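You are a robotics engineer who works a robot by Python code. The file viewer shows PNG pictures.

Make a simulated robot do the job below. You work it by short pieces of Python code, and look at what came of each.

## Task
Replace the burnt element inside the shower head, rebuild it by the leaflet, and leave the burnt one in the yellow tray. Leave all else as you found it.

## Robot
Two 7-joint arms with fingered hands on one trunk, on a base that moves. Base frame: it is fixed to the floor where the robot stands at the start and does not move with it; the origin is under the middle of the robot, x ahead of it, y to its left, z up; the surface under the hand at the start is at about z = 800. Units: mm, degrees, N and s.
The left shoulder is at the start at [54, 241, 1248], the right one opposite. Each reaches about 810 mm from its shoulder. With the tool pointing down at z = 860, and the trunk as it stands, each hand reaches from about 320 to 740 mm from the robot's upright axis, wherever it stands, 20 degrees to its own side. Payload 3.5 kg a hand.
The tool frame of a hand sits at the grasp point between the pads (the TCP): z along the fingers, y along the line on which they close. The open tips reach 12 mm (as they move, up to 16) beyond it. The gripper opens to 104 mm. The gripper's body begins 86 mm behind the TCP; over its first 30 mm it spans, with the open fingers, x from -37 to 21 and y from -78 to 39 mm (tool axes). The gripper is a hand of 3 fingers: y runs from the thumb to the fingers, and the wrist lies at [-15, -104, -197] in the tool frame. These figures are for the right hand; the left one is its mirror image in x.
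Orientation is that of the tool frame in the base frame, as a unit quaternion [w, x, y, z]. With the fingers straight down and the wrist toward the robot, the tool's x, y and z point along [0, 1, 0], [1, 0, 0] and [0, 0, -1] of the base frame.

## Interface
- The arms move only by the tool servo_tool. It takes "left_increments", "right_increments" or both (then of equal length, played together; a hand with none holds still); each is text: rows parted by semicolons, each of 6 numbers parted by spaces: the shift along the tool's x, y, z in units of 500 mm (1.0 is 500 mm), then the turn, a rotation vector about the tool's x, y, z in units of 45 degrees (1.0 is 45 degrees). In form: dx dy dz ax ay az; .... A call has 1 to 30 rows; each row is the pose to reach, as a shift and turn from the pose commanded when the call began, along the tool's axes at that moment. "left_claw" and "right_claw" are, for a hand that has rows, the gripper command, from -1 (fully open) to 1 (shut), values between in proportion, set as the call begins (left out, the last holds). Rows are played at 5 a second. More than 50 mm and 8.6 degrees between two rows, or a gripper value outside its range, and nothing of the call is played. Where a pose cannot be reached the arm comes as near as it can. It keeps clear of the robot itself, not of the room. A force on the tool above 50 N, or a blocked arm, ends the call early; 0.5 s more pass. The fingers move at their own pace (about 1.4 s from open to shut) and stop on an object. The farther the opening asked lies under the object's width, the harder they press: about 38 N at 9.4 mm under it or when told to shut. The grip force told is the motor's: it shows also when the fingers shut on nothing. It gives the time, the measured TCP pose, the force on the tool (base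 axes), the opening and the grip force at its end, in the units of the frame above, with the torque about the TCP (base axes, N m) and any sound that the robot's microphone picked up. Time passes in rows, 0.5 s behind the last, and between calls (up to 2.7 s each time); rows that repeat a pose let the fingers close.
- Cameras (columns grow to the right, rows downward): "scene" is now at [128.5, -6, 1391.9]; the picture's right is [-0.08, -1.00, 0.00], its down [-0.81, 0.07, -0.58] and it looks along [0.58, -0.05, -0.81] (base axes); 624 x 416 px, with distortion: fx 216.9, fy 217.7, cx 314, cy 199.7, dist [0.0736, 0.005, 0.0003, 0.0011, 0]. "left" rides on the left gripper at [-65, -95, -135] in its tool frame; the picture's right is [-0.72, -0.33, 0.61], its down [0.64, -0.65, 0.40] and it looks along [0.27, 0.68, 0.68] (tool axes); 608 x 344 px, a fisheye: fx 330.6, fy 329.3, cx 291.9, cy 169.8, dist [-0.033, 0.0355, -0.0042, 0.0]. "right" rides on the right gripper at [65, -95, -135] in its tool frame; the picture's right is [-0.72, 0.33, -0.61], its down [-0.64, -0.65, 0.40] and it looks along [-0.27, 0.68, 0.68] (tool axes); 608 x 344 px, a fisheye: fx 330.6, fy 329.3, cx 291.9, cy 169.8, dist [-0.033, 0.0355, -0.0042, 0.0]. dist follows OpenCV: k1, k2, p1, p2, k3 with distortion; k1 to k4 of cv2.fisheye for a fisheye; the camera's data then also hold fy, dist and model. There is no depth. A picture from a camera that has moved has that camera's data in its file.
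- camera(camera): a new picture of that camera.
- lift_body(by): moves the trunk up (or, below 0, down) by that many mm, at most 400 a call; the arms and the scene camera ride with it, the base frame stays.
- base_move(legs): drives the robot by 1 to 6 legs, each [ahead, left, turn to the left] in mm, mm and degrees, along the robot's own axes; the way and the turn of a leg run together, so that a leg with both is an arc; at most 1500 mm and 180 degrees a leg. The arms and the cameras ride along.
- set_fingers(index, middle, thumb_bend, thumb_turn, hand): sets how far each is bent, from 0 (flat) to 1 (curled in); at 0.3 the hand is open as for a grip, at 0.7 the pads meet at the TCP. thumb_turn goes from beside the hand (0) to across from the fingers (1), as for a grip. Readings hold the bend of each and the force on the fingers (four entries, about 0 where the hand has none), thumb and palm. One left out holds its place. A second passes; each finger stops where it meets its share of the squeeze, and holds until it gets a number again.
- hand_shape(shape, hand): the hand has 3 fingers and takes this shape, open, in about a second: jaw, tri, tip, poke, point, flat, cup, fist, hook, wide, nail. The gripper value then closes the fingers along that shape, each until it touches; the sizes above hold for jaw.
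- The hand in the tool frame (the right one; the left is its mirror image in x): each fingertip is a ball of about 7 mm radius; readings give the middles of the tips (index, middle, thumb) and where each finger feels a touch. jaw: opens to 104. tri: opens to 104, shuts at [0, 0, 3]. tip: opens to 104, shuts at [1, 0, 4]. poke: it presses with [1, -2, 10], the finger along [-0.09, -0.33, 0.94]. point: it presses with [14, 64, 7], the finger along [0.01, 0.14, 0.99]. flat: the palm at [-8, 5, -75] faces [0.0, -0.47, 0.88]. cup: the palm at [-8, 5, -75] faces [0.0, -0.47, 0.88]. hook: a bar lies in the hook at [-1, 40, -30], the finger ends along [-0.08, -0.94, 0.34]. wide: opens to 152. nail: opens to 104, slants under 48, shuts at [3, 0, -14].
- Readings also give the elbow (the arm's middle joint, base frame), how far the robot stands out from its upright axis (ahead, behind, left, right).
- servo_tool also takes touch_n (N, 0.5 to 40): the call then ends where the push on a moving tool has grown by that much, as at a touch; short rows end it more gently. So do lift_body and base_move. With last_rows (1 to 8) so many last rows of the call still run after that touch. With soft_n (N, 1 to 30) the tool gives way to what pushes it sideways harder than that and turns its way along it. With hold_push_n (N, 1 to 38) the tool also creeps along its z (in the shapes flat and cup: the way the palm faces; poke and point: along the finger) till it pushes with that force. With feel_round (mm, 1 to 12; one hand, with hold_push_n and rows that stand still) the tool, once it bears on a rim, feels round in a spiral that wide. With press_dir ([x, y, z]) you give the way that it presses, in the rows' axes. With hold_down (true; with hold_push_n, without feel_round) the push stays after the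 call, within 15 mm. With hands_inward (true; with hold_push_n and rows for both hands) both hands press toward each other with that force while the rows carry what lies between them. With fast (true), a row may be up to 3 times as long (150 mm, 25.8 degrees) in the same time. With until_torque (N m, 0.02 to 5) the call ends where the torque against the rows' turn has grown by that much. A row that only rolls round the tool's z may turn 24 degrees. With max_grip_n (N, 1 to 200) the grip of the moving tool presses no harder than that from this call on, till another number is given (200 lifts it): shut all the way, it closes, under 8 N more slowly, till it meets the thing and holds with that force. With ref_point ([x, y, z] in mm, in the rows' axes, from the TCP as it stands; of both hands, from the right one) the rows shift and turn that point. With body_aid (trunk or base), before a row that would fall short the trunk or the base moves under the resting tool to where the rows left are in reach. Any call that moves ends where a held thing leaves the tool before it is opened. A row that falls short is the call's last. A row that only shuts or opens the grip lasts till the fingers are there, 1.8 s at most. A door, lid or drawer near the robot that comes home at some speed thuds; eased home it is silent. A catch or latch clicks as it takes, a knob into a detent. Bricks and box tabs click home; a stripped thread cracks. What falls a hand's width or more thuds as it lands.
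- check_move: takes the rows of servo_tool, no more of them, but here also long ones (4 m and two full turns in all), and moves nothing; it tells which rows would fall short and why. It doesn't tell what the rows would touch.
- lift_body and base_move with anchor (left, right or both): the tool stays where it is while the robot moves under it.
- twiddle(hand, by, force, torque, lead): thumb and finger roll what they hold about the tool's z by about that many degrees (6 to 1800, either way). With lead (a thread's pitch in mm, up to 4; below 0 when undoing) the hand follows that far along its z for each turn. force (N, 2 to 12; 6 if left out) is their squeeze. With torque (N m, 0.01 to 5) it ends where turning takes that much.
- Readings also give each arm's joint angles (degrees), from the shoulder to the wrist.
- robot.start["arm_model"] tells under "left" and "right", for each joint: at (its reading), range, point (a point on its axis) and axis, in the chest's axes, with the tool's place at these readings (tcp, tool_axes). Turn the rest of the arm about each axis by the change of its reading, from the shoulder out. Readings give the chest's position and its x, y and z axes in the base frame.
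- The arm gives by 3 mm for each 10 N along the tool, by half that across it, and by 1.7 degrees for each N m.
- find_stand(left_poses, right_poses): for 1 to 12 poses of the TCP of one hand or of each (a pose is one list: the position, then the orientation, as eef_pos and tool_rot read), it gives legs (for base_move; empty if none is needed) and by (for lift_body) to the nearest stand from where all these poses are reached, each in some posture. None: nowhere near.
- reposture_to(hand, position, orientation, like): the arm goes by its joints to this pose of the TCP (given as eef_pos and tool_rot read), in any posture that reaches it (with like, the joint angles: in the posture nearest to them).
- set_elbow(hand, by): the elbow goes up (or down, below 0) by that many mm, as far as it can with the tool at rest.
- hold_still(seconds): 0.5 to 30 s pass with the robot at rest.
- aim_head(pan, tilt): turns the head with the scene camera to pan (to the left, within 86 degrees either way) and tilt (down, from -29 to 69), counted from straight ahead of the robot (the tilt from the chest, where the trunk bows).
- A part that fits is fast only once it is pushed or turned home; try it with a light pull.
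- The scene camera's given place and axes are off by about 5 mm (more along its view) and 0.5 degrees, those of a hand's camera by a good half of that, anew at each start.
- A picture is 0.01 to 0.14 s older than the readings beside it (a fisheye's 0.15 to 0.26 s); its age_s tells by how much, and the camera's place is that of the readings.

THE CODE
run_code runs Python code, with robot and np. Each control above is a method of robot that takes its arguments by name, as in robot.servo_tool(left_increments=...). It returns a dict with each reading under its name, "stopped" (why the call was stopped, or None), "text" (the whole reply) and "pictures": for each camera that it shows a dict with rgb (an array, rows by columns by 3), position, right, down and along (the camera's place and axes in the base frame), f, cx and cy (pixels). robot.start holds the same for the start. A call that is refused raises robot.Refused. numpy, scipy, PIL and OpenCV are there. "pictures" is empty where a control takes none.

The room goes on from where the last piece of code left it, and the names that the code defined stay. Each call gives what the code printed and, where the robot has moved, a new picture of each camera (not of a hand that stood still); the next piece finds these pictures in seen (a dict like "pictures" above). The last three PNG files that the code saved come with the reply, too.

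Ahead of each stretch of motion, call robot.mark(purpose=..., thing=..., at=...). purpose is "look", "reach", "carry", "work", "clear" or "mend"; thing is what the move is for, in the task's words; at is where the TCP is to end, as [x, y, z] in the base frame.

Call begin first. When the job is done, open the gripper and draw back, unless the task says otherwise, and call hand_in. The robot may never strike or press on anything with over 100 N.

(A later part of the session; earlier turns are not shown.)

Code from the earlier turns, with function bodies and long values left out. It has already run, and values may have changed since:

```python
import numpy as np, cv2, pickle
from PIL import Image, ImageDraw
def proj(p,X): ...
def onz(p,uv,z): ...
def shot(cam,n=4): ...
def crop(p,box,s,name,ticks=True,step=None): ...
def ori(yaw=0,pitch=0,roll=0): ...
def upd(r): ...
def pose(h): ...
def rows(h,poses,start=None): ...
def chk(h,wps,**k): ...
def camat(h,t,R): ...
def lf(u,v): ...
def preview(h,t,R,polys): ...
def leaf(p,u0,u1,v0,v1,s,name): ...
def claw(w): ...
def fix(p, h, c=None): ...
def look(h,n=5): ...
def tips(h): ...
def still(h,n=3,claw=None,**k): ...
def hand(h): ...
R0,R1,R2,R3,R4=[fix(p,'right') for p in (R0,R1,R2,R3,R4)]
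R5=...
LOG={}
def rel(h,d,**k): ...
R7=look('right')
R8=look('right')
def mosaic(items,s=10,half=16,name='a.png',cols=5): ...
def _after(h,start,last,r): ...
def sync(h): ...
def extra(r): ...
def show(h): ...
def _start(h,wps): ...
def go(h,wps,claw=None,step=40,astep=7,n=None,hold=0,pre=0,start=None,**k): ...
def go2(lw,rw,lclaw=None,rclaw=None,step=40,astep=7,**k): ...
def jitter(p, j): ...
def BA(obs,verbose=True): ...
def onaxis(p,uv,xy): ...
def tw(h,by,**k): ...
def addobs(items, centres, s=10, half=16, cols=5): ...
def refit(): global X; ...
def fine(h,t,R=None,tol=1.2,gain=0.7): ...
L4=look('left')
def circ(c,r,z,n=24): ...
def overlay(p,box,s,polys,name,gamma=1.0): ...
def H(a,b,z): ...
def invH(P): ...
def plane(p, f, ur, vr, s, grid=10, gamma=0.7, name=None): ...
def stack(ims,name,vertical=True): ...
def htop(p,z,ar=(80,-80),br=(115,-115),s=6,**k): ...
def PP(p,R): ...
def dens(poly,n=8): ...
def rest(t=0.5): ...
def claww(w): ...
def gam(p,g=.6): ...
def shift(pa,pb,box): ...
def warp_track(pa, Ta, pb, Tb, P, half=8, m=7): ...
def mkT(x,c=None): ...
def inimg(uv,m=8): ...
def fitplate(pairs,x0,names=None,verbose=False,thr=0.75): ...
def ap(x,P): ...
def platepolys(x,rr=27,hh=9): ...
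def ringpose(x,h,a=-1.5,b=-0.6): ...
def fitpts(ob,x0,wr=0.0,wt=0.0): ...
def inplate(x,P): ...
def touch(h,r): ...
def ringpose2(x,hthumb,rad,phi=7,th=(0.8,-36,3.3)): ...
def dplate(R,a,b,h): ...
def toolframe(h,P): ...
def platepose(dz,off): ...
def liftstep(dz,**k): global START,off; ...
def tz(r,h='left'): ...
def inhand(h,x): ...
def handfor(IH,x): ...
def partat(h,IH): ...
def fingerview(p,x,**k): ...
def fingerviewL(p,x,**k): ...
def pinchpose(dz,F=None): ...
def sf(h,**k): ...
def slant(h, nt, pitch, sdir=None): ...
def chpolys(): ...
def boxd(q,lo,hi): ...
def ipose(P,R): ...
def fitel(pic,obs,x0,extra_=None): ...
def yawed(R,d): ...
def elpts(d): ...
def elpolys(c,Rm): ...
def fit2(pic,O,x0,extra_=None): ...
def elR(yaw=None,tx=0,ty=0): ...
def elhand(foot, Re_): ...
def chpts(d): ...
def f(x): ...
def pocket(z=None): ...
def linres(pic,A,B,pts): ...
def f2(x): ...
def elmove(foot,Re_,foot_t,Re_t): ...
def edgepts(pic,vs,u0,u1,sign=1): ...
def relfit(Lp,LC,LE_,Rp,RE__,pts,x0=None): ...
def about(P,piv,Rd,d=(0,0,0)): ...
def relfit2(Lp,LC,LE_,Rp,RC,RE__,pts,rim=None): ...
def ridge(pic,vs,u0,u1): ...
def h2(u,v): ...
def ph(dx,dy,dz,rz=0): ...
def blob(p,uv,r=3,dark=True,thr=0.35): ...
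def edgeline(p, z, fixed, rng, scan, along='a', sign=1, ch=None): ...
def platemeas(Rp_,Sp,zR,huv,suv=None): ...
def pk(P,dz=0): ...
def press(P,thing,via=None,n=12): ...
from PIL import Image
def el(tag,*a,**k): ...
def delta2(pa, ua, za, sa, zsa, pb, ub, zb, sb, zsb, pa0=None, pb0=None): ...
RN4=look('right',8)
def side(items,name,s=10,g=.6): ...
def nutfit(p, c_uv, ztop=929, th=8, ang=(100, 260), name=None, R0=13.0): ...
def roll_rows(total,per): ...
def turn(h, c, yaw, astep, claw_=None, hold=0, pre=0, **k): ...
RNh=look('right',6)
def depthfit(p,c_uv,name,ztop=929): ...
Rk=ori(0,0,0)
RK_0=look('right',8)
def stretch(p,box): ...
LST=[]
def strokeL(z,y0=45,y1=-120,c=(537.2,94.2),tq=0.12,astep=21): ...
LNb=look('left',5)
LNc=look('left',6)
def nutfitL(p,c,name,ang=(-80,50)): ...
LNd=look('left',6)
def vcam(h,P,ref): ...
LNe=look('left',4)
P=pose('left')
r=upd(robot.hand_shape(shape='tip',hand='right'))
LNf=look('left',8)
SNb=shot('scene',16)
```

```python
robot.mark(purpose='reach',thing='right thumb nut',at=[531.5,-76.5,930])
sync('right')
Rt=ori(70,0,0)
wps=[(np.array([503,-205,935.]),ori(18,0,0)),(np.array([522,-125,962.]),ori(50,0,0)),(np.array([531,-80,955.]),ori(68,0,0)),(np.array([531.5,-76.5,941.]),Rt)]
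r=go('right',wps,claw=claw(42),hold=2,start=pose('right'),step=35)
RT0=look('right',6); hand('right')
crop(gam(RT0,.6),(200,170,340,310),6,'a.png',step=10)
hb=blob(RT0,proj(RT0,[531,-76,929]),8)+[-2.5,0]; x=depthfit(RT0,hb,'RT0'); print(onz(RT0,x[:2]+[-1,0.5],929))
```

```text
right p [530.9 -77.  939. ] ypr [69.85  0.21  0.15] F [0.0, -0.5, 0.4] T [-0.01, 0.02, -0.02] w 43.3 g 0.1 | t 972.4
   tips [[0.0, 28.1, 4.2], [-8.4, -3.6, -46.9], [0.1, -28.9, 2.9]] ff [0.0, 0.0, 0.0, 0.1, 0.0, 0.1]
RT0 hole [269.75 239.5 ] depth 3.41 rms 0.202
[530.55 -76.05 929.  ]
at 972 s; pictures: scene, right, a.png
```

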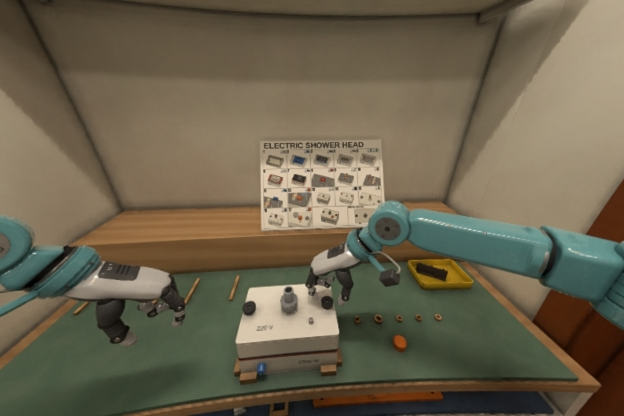

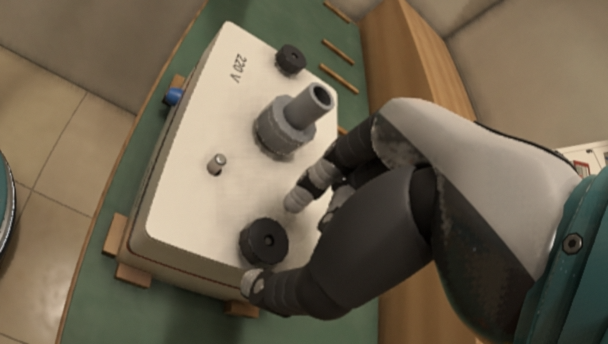

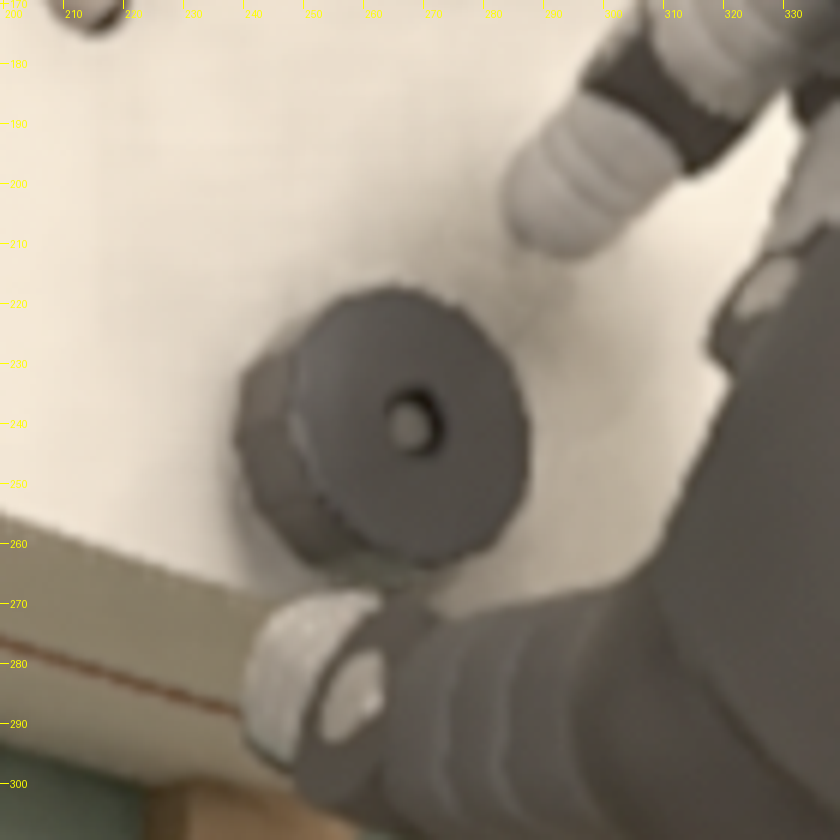

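```python
P=pose('right')
r=go('right',[(np.array([531.2,-76.0,930.3]),Rt)],claw=claw(33),step=5,hold=2,start=P)
RT1=look('right',4)
r=still('right',2,claw=1,max_grip_n=9); hand('right'); touch('right',r)
RT2=look('right',4)
side([(RT1,(274,236),40),(RT2,(274,236),40)],'a.png',s=10)
nutfit(RT2,(278,236),ang=(140,270),name='RT2')
```

```text
right p [530.7 -77.9 932.1] ypr [70.3  -0.47  0.03] F [-0.6, 0.0, 0.7] T [0.03, 0.01, -0.01] w 32.6 g 0.0 | t 973.9
right p [531.1 -78.  931.6] ypr [70.3  -0.25  0.07] F [-0.3, -1.2, -0.5] T [0.0, 0.03, -0.03] w 23.6 g 9.3 | t 975.5
   tips [[-0.2, 18.2, 3.6], [-8.4, -4.4, -54.0], [0.4, -18.2, 3.0]] ff [8.1, 0.0, 0.0, 0.1, 8.3, 0.0]
    ['right_touch: [[1.3, 15.5, 4.7], -, [-0.3, -13.4, 4.0]]']
RT2 angle 14.4 c [532.53 -77.72] R 16.42 th 11.51 cost [np.float64(13.48), np.float64(13.48), np.float64(13.48), np.float64(13.48), np.float64(13.85), np.float64(14.11)] [14, 14, 14, 14, 6, 21]
at 975 s; pictures: scene, right, a1.png, a.png
```

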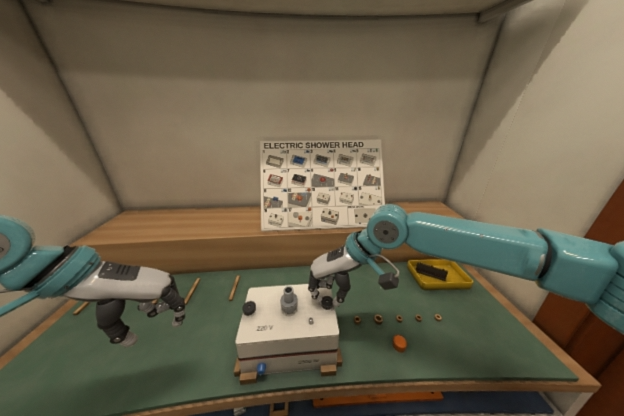

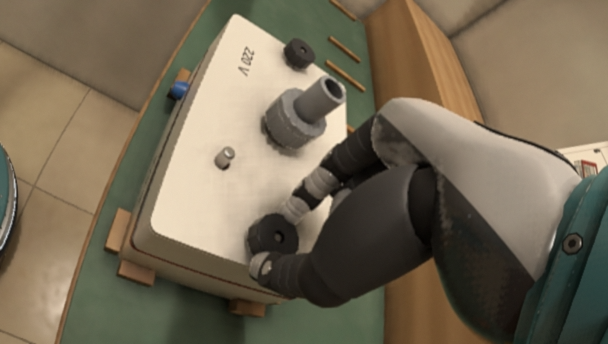

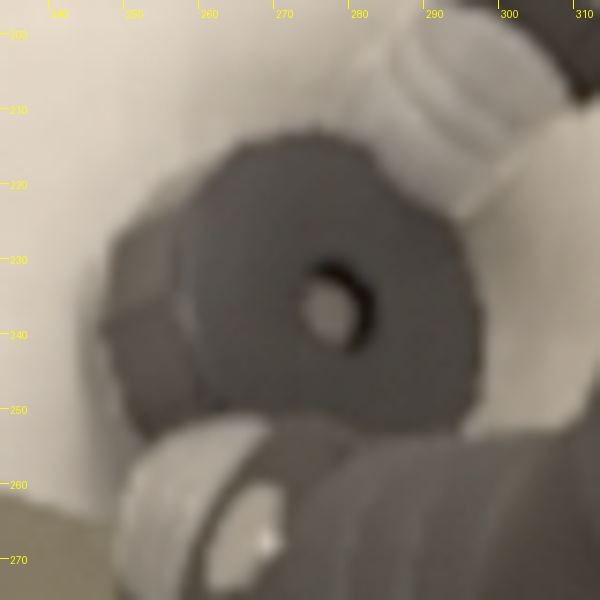

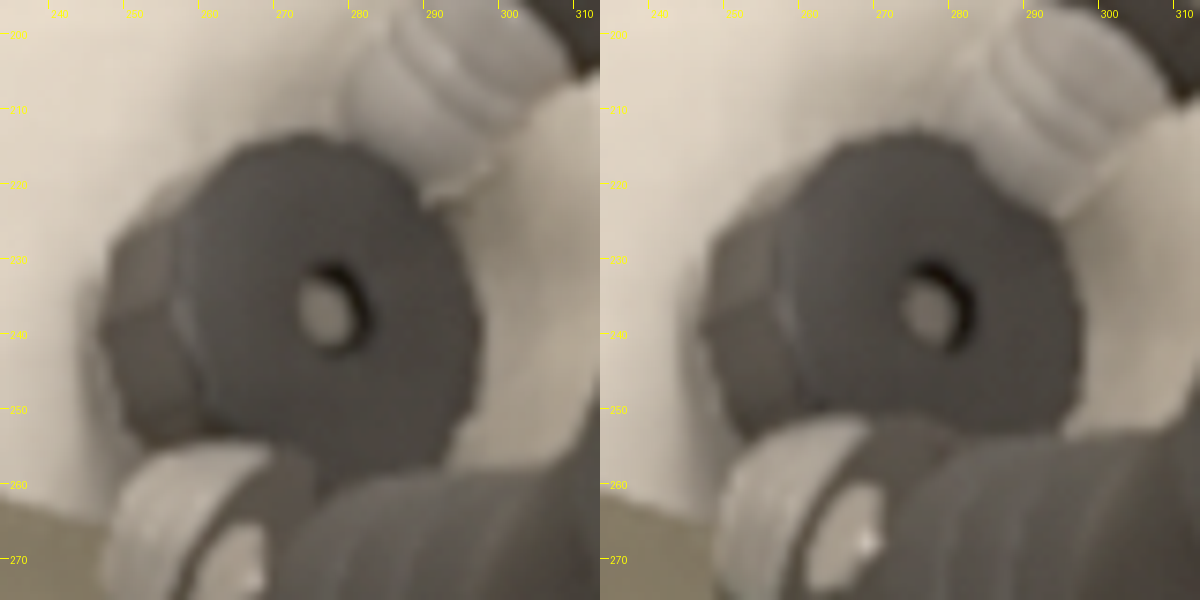

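```python
robot.mark(purpose='work',thing='right thumb nut',at=[531.3,-77,930.5])
r=turn('right',[531.3,-77.0,930.5],-28,10,until_torque=0.12)
hand('right'); touch('right',r)
RT3=look('right',6)
side([(RT2,(274,236),40),(RT3,(274,236),40)],'a.png',s=10)
nutfit(RT3,(278,236),ang=(140,270),name='RT3'); depthfit(RT2,(278,236),'RT2'); depthfit(RT3,(278,236),'RT3')
```

```text
right p [536.1 -82.4 931.9] ypr [26.4   0.33 -0.74] F [-0.3, -6.4, -0.6] T [-0.01, -0.02, 0.11] w 22.3 g 8.8 | t 977.3
   >> stopped in row 5 (right hand): the torque grew by the amount asked; the commanded pose is now the measured one
   tips [[0.3, 15.7, 2.8], [-9.2, -3.0, -58.4], [-2.5, -18.1, 3.2]] ff [3.7, 0.0, 0.1, 0.1, 10.0, 0.0]
    ['right_touch: [[2.9, 12.0, 2.6], -, [1.3, -12.7, 2.6]]']
RT3 angle 12.9 c [531.73 -76.68] R 13.89 th 10.07 cost [np.float64(1.45), np.float64(1.45), np.float64(1.45), np.float64(1.45), np.float64(1.45), np.float64(1.45)] [13, 13, 13, 13, 13, 13]
RT2 hole [279.55 236.27] depth 3.17 rms 0.236
RT3 hole [270.05 233.86] depth -3.58 rms 0.259
at 977 s; pictures: scene, right, a1.png, a.png
```

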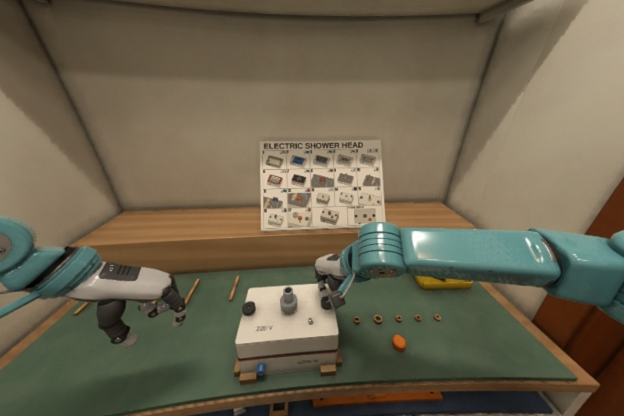

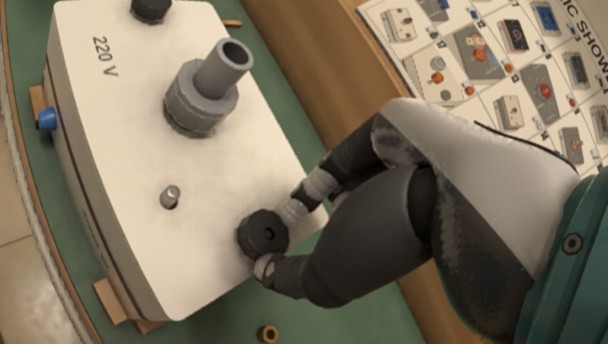

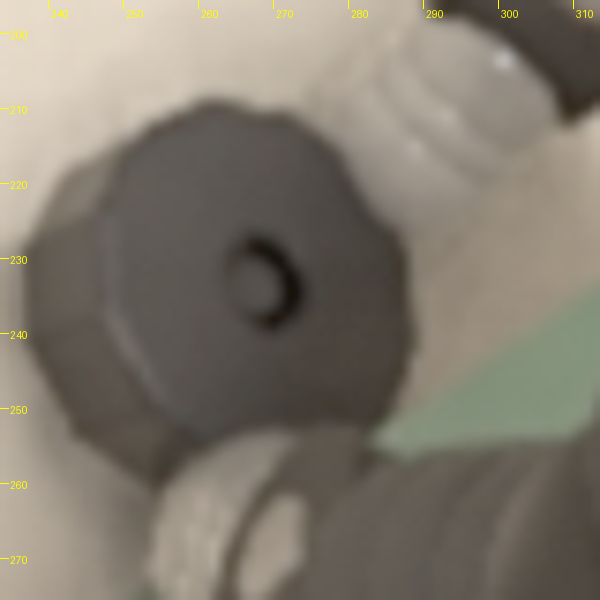

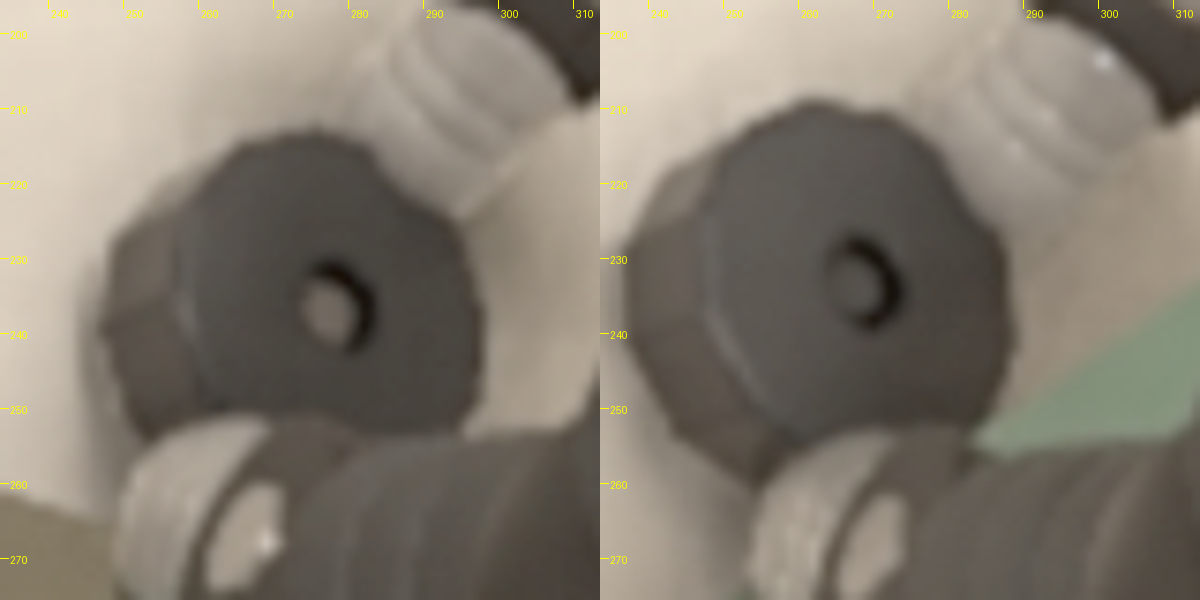

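```python
robot.mark(purpose='clear',thing='right thumb nut',at=[533,-84,958])
P=pose('right')
r=go('right',[(P[0]+[-1,1.5,0.5],P[1])],claw=claw(46),hold=2,start=P)
robot.mark(purpose='reach',thing='orange knob',at=[495,-238.8,824])
P=pose('right')
r=go('right',[(P[0]+[0,0,26],P[1]),(np.array([522,-135,960.]),ori(16,0,0)),(np.array([502,-210,925.]),ori(4,0,0)),(np.array([495,-238.8,878.]),Rk)],start=P,step=32)
r=upd(robot.hand_shape(shape='jaw',hand='right'))
RK_1=look('right',8); SNc=shot('scene',16)
crop(gam(RK_1,.8),(195,220,275,300),10,'a.png',step=10)
crop(SNc,(225,270,350,390),8,'b.png',step=10)
side([(R5,(278,236),45),(R7,(278,236),45),(R8,(278,236),45)],'c.png',s=8)
print(LOG['knob_tips'])
```

```text
right p [533.  -77.5 931.9] ypr [26.76  0.14 -0.45] F [-0.2, -0.3, 0.1] T [0.01, -0.02, 0.01] w 42.3 g 0.1 | t 978.4
right p [ 494.  -237.1  876.9] ypr [ 0.   -0.    0.16] F [0.7, -0.2, 0.0] T [0.01, 0.0, 0.01] w 44.6 g 0.1 | t 980.7
[[5.6, 17.6, 3.7], [-11.1, 19.0, 3.6], [0.1, -15.9, 1.7]]
at 990 s; pictures: scene, right, b.png, a1.png, c.png
```

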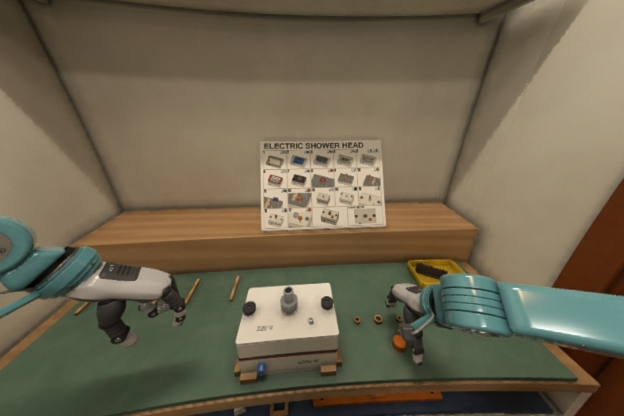

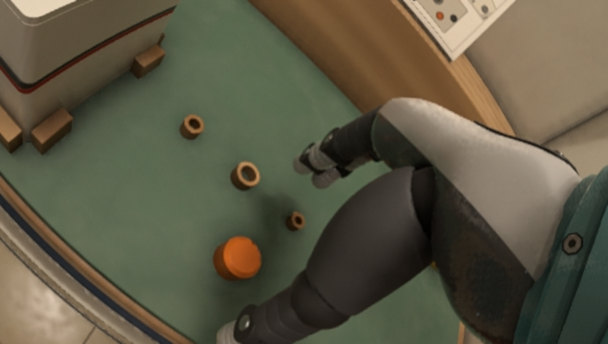

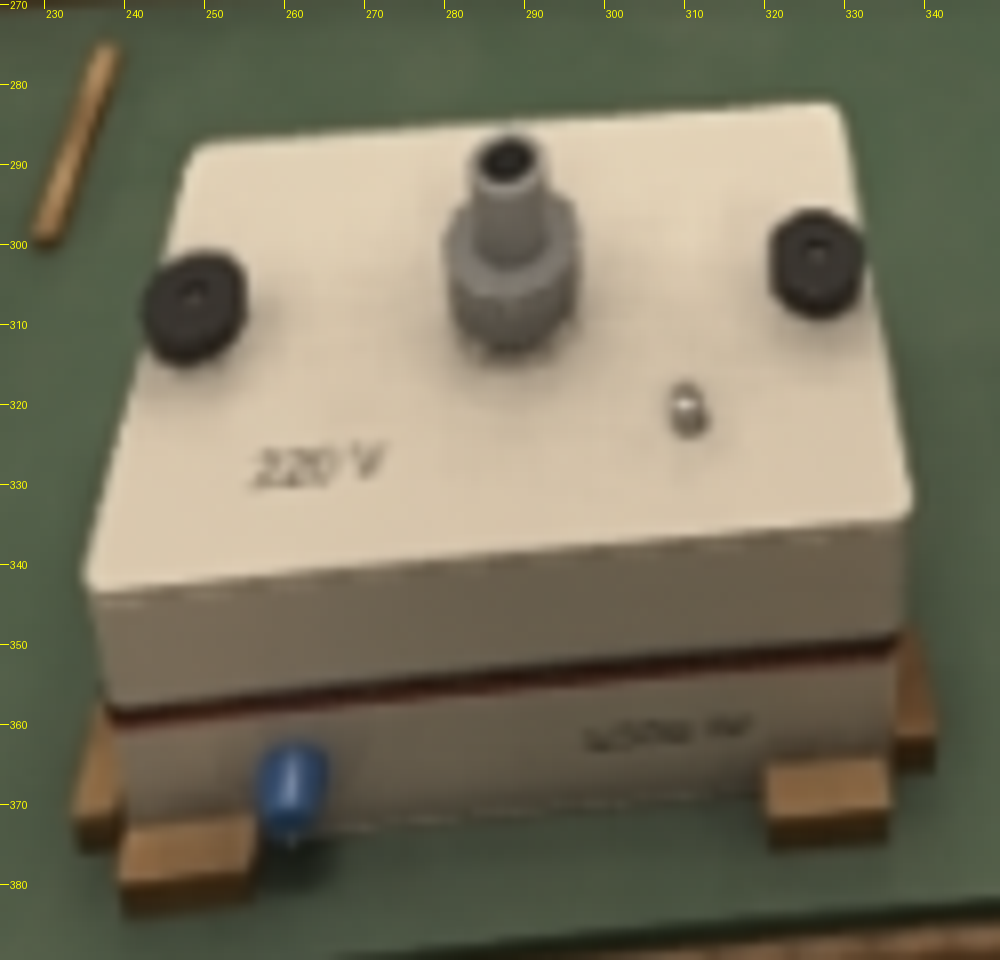

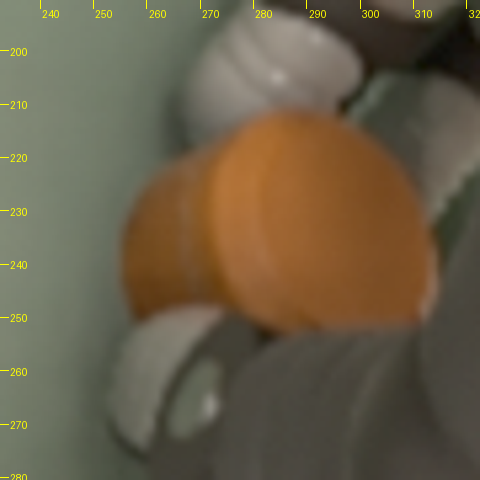

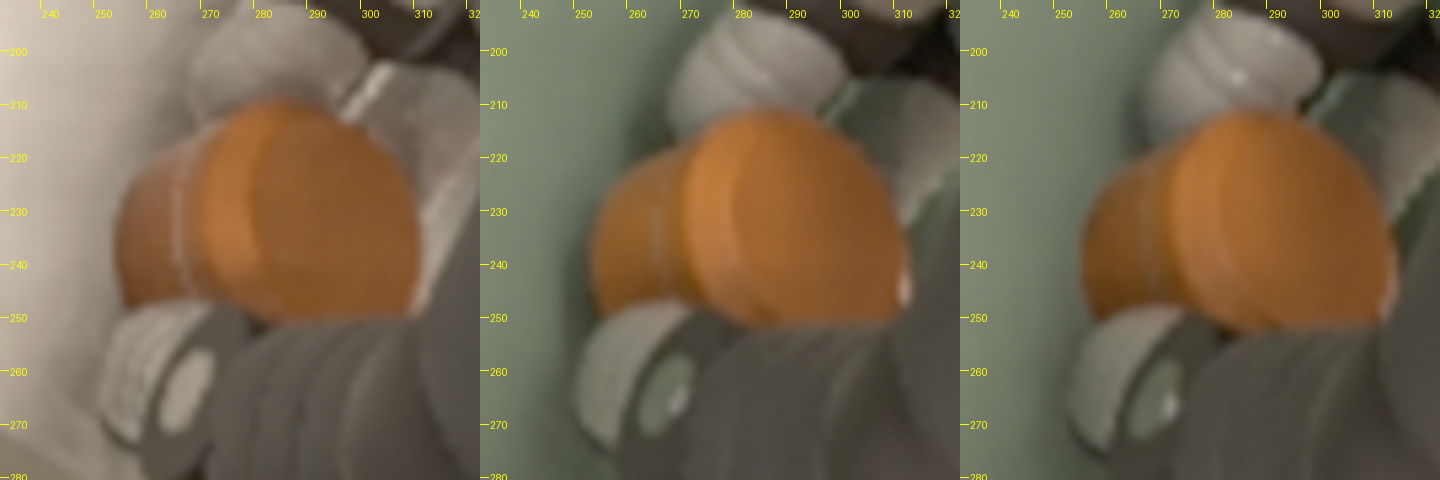

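```python
RK_1=look('right',10)
side([(RK_1,(238,258),32),(RK_0,(236,258),32),(R3,proj(R3,[494,-36.5,930]),32)],'a.png',s=8,g=.9)
side([(RT1,(225,157),18),(RNh,(205,309),18),(RN4,(252,168),18)],'b.png',s=8,g=.9)
print(R8['position'],onz(R8,(296,233),834),onz(RK_1,(241,256),834))
```

```text
[ 402.46 -173.61  959.78] [ 496.9  -241.61  834.  ] [ 491.59 -237.67  834.  ]
at 994 s; pictures: a.png, a1.png, b.png
```

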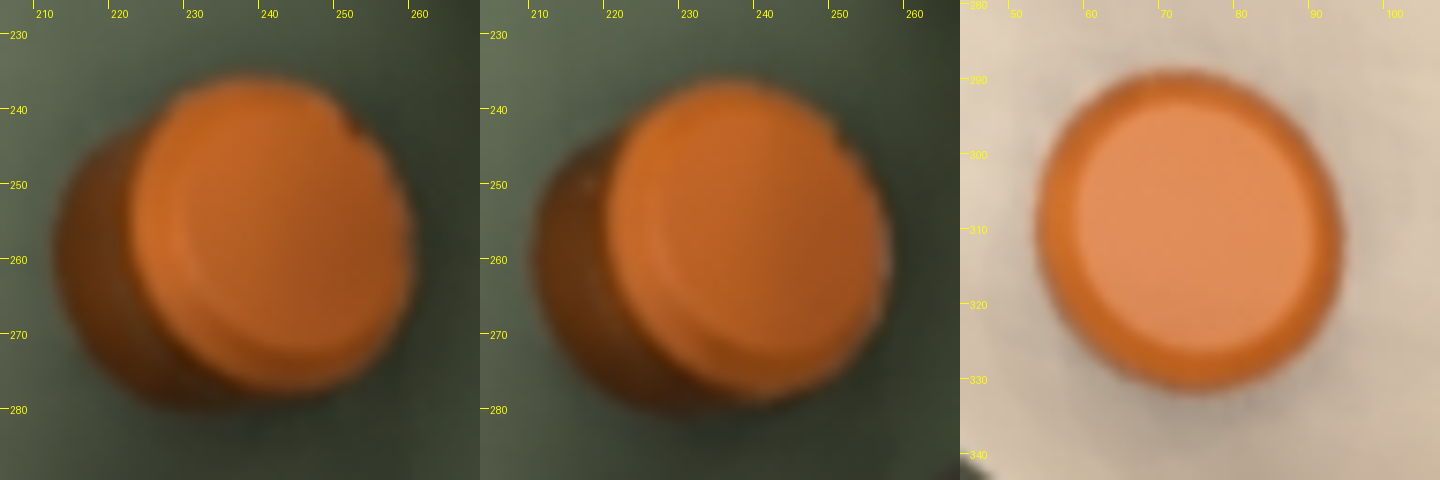

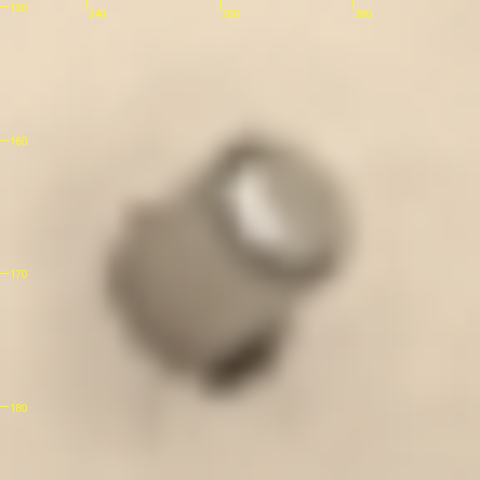

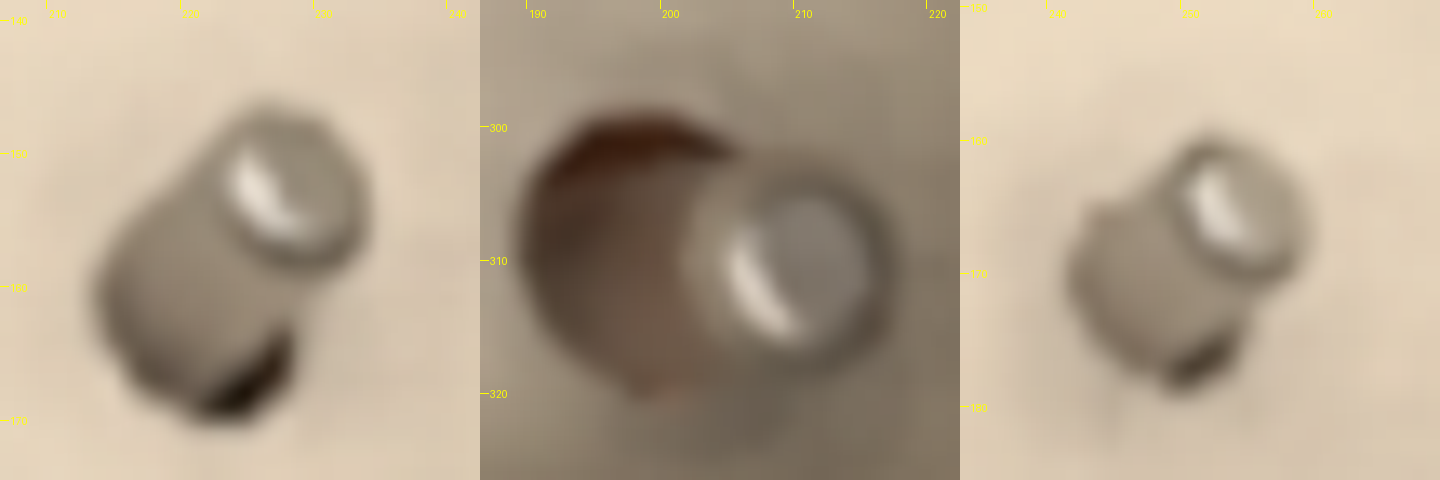

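```python
P=pose('right')
r=go('right',[(np.array([495,-238.6,848.]),Rk),(np.array([495,-238.6,832.]),Rk),(np.array([495,-238.6,824.]),Rk)],claw=claw(40),step=11,hold=2,start=P)
RK_2=look('right',6); hand('right')
side([(R8,(278,236),45),(RK_2,(278,236),45)],'a.png',s=11)
```

```text
right p [ 494.5 -240.2  823.3] ypr [ 0.   -0.16  0.16] F [0.5, 0.1, -1.0] T [0.0, -0.01, -0.03] w 39.7 g 0.0 | t 997.9
   tips [[6.3, 27.2, 4.7], [-11.2, 27.5, 4.4], [-0.3, -27.1, 3.4]] ff [0.1, 0.1, 0.1, 0.0, 0.1, 0.0]
at 998 s; pictures: scene, right, a1.png, a.png
```

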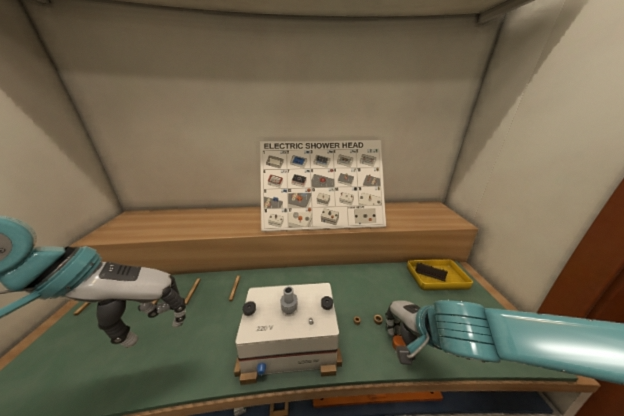

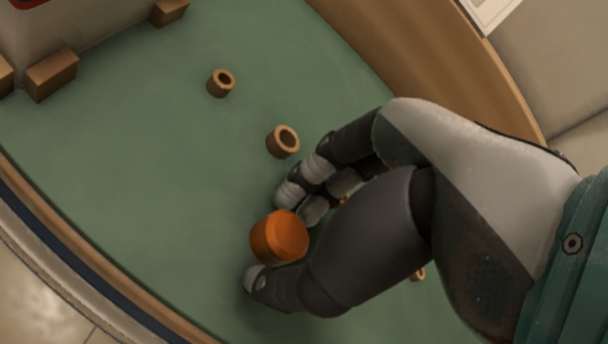

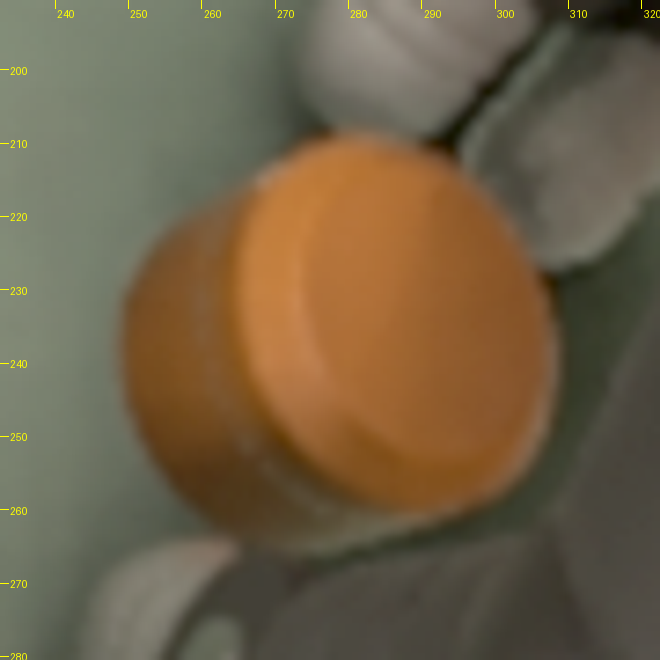

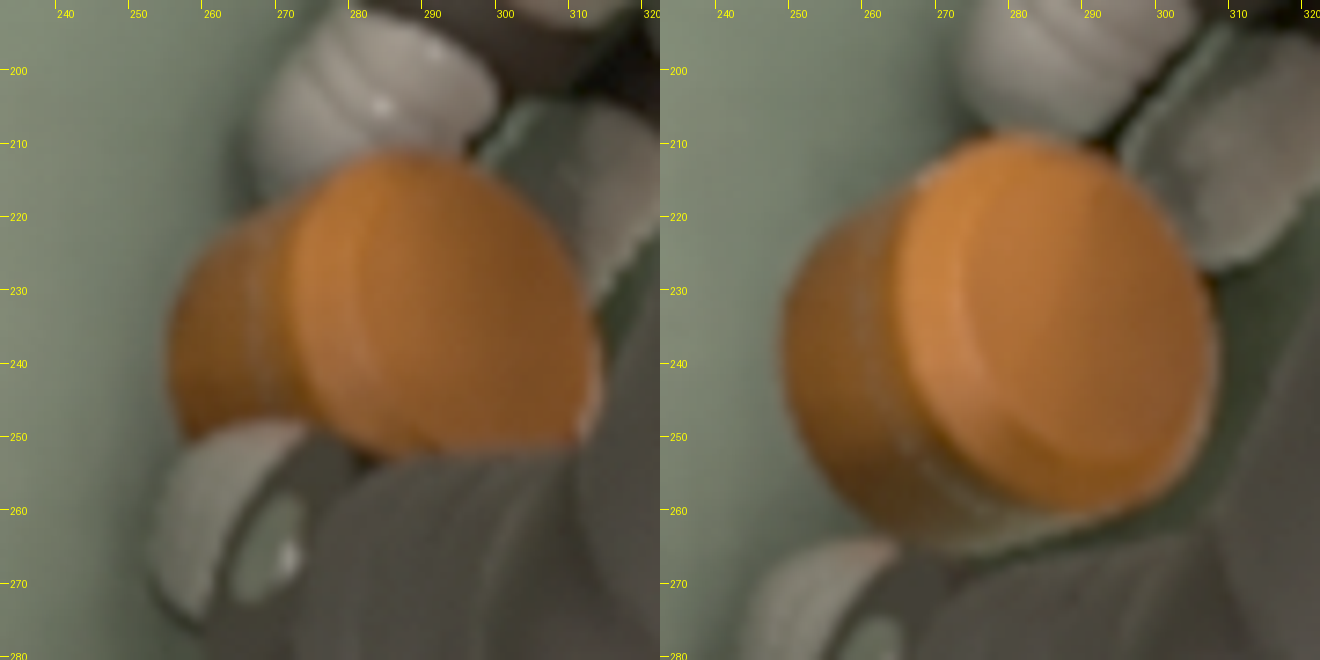

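```python
P=pose('right')
r=go('right',[(P[0]+[-0.6,2.4,0.3],Rk)],claw=claw(32),hold=1,start=P)
r=still('right',3,claw=1,max_grip_n=16); hand('right'); touch('right',r)
LOG['knob_grip2']=pose('right')
RK_3=look('right',6)
side([(R8,(278,236),45),(RK_3,(278,236),45)],'a.png',s=11)
```

```text
right p [ 494.4 -237.3  824.8] ypr [-0.   -0.08 -0.41] F [0.2, -1.2, 0.0] T [-0.03, -0.01, 0.0] w 35.6 g 9.2 | t 998.8
right p [ 494.4 -237.5  824.7] ypr [-0.   -0.08 -0.41] F [-0.5, -0.1, -0.6] T [0.01, 0.02, 0.01] w 24.2 g 10.2 | t 1000.0
   tips [[6.6, 16.8, 2.2], [-10.9, 15.7, 4.4], [0.1, -19.3, 1.7]] ff [1.6, 2.7, 0.0, 0.0, 4.5, 0.1]
    ['right_touch: [[3.5, 12.1, 0.7], [-9.3, 12.3, 2.3], [-0.9, -12.5, 1.1]]']
at 1000 s; pictures: scene, right, a1.png, a.png
```

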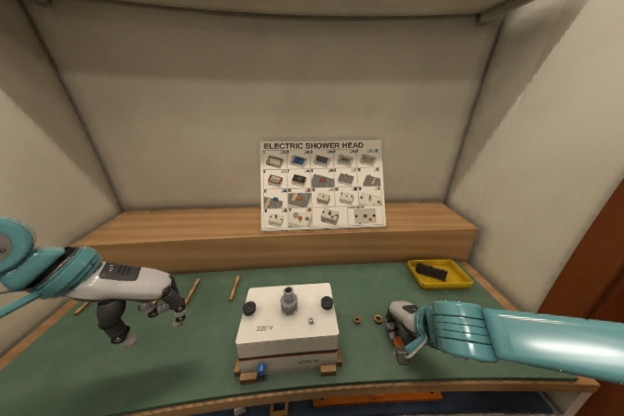

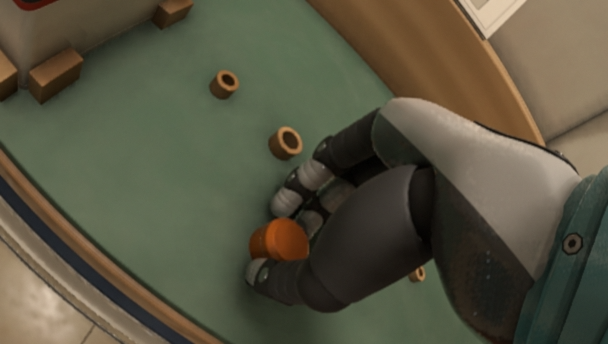

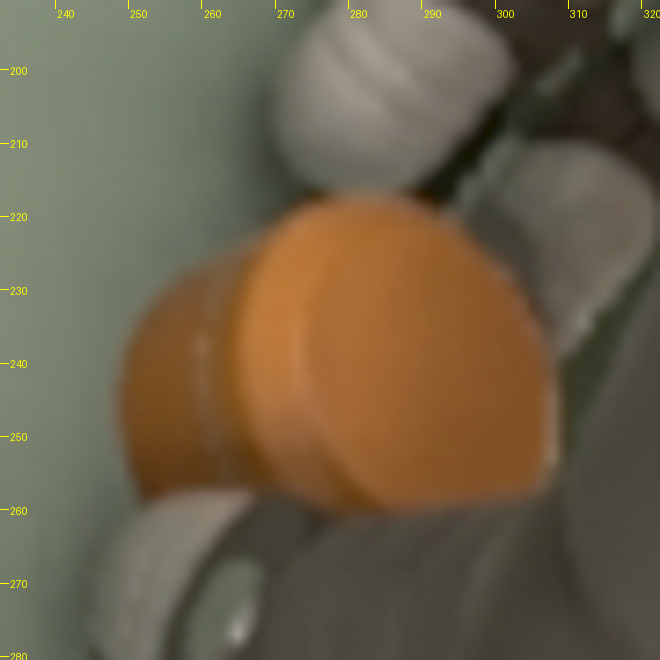

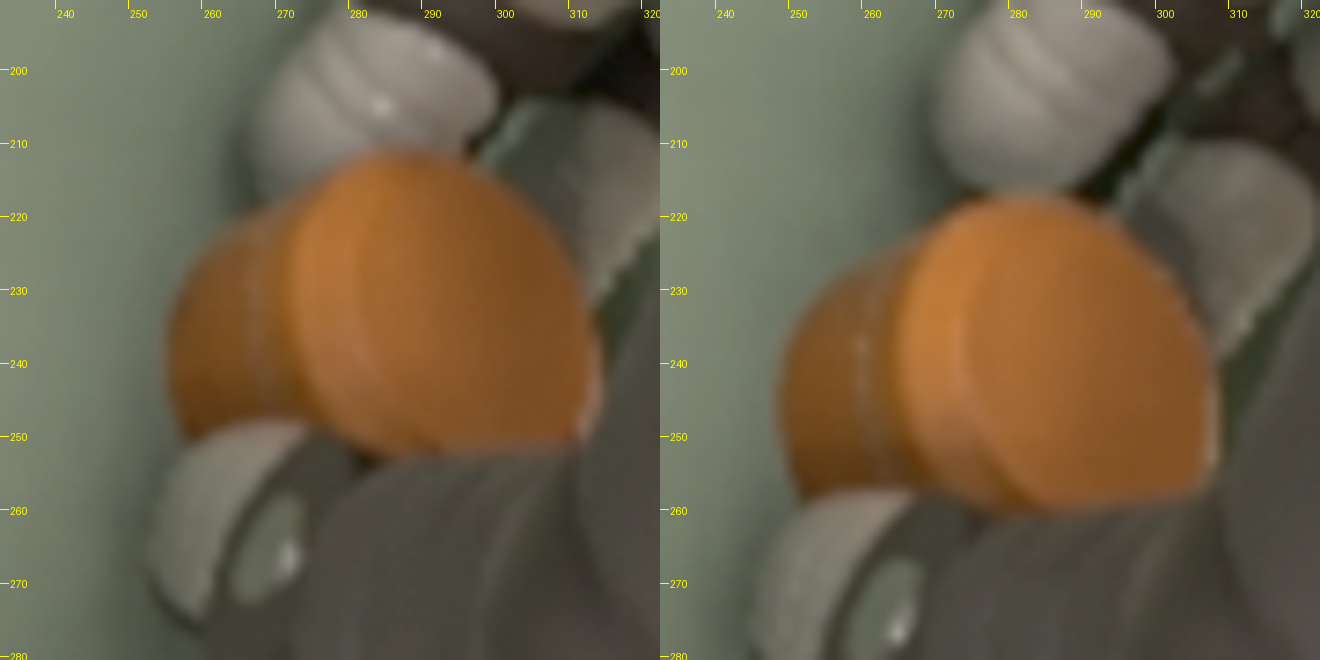

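```python
robot.mark(purpose='carry',thing='orange knob',at=[494,-34,927])
Rk2=ori(-5,0,0)
P=pose('right')
wps=[(P[0]+[0,0,4],Rk),(P[0]+[0,0,25],Rk),(np.array([493,-215,915.]),Rk),(np.array([490,-150,962.]),ori(-2,0,0)),(np.array([492,-60,972.]),Rk2),(np.array([494.5,-35,968.]),Rk2)]
r=go('right',wps,hold=3,start=P,step=32,pre=1)
hand('right'); touch('right',r)
RK_4=look('right',10); LK_4=look('left',12); SK_4=shot('scene',16)
crop(gam(RK_4,.8),(215,195,325,285),9,'a.png',step=10)
crop(gam(LK_4,.8),(265,0,325,60),14,'b.png',step=5)
crop(gam(SK_4,.8),(290,285,335,335),16,'c.png',step=5)
```

```text
right p [494.6 -35.3 970.4] ypr [-5.11 -0.    0.  ] F [-0.6, 0.1, 0.0] T [-0.02, -0.02, -0.02] w 21.1 g 11.6 | t 1003.4
   tips [[5.4, 15.1, 2.8], [-10.9, 15.7, 4.4], [0.0, -18.3, 2.2]] ff [4.9, 5.1, 0.0, 0.1, 9.4, 0.0]
    ['right_touch: [[2.8, 10.6, 2.0], [-9.5, 12.5, 2.9], [-1.2, -12.6, 1.8]]']
at 1003 s; pictures: scene, right, a.png, b.png, c.png
```

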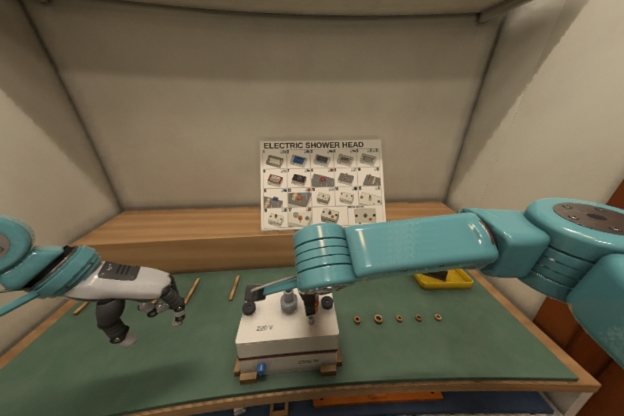

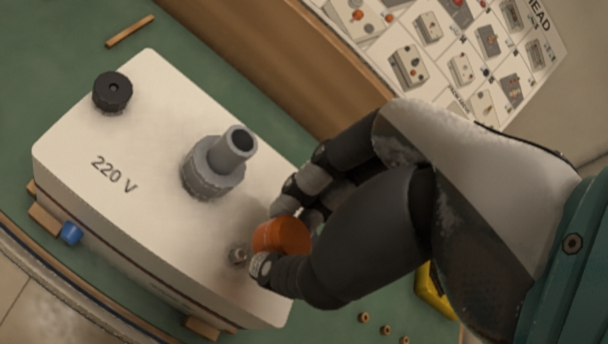

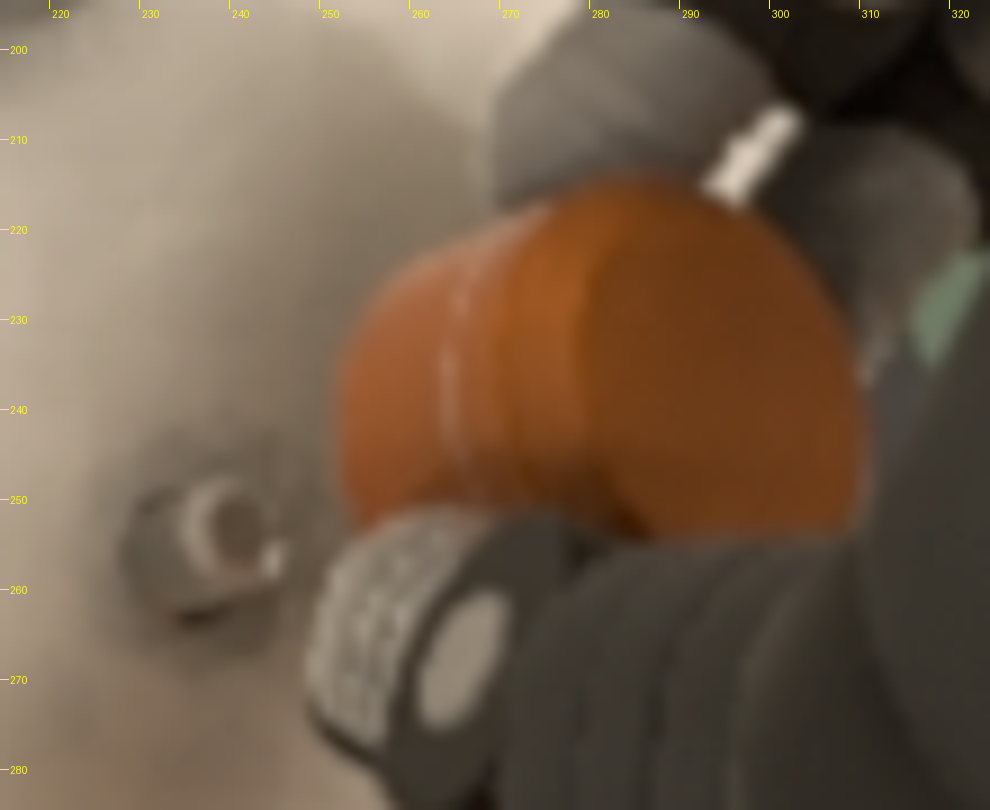

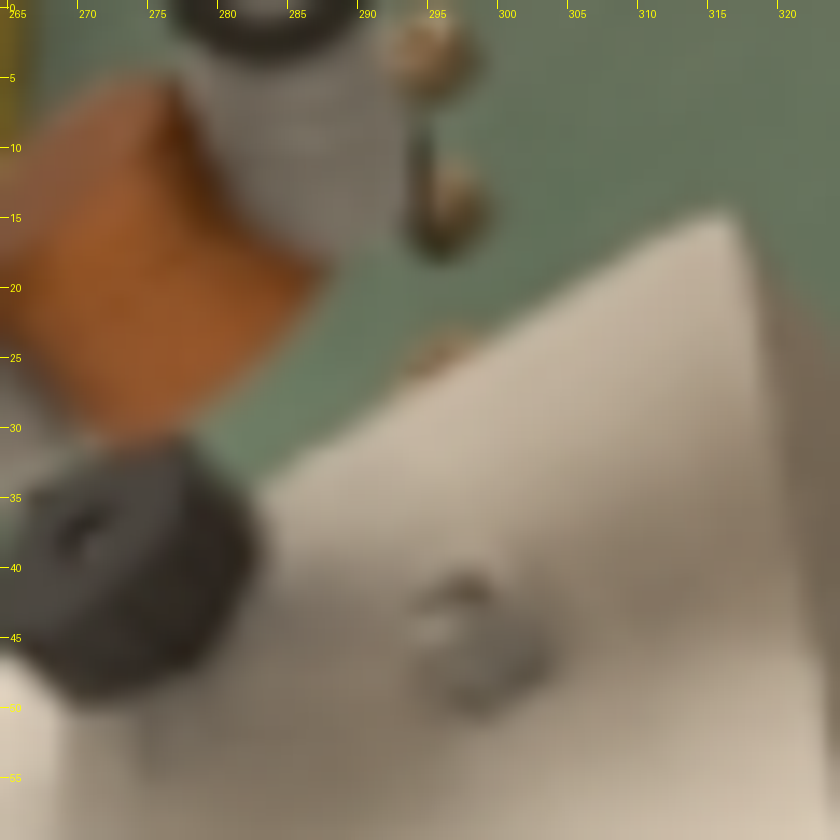

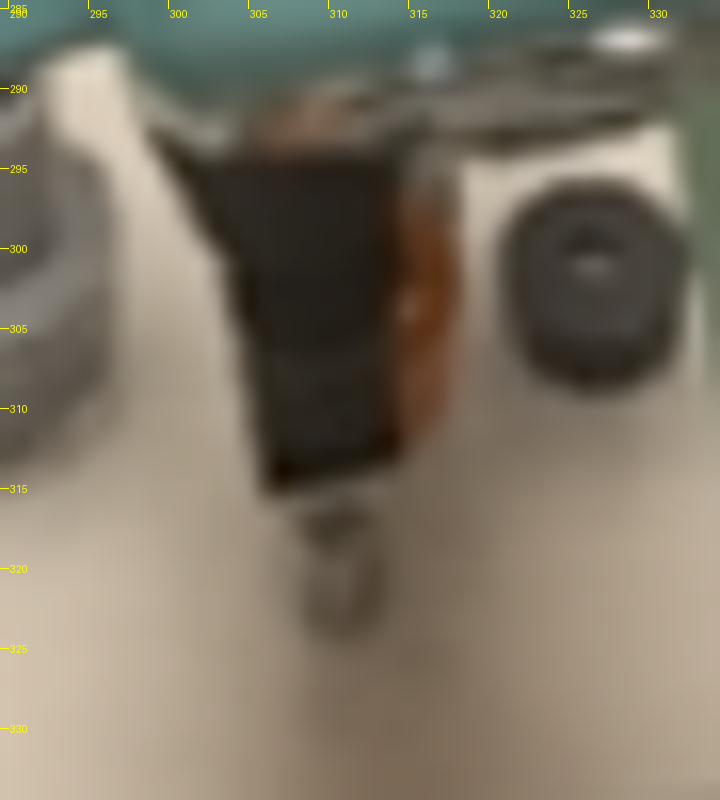

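```python
P=pose('right')
zt=P[0][2]+8.8; zb=P[0][2]-13
def ring(c,r,z): t=np.linspace(0,2*np.pi,60); return np.c_[c[0]+r*np.cos(t),c[1]+r*np.sin(t),np.full(60,z)]
def ov(p,box,s,rings,name,g=.8):
    crop(gam(p,g),box,s,name,step=10); im=Image.open(name); dr=ImageDraw.Draw(im)
    for R_ in rings:
        uv=(proj(p,R_)-[box[0],box[1]]+.5)*s; dr.line([tuple(x) for x in uv],fill='cyan',width=1)
    im.save(name)
cR=onz(RK_4,(295,236.5),zt); sR=onz(RK_4,(240.5,253.3),924); print('right',cR,sR)
ov(RK_4,(215,195,325,285),9,[ring(cR,10.3,zt),ring(cR,13,zt-3),ring(cR,12,zb),ring(sR,4,923),ring(sR,4,913)],'a.png')
cL=onz(LK_4,(277.8,22.5),zb); sL=onz(LNf,(297,43),924); print('left',cL,sL)
ov(LK_4,(250,0,320,60),14,[ring(cL,13,zt-3),ring(cL,12,zb),ring(sL,4,923),ring(sL,4,913)],'b.png')
ov(LNf,(280,25,320,60),20,[ring(sL,4,923),ring(sL,4,913)],'c.png')
print(delta2(RK_4,(295,236.5),zt,(240.5,253.3),924,LK_4,(277.8,22.5),zb,(297,43),924))
```

```text
right [492.44 -38.64 979.2 ] [495.43 -37.26 924.  ]
left [495.99 -41.27 957.4 ] [495.3  -32.19 924.  ]
  full [2.99 1.38] perp [0.66 0.75] 3.01
  full [-1.63  7.38] perp [0.94 0.34] 0.96
[-0.61  4.55]
at 1003 s; pictures: a.png, b.png, c.png
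```

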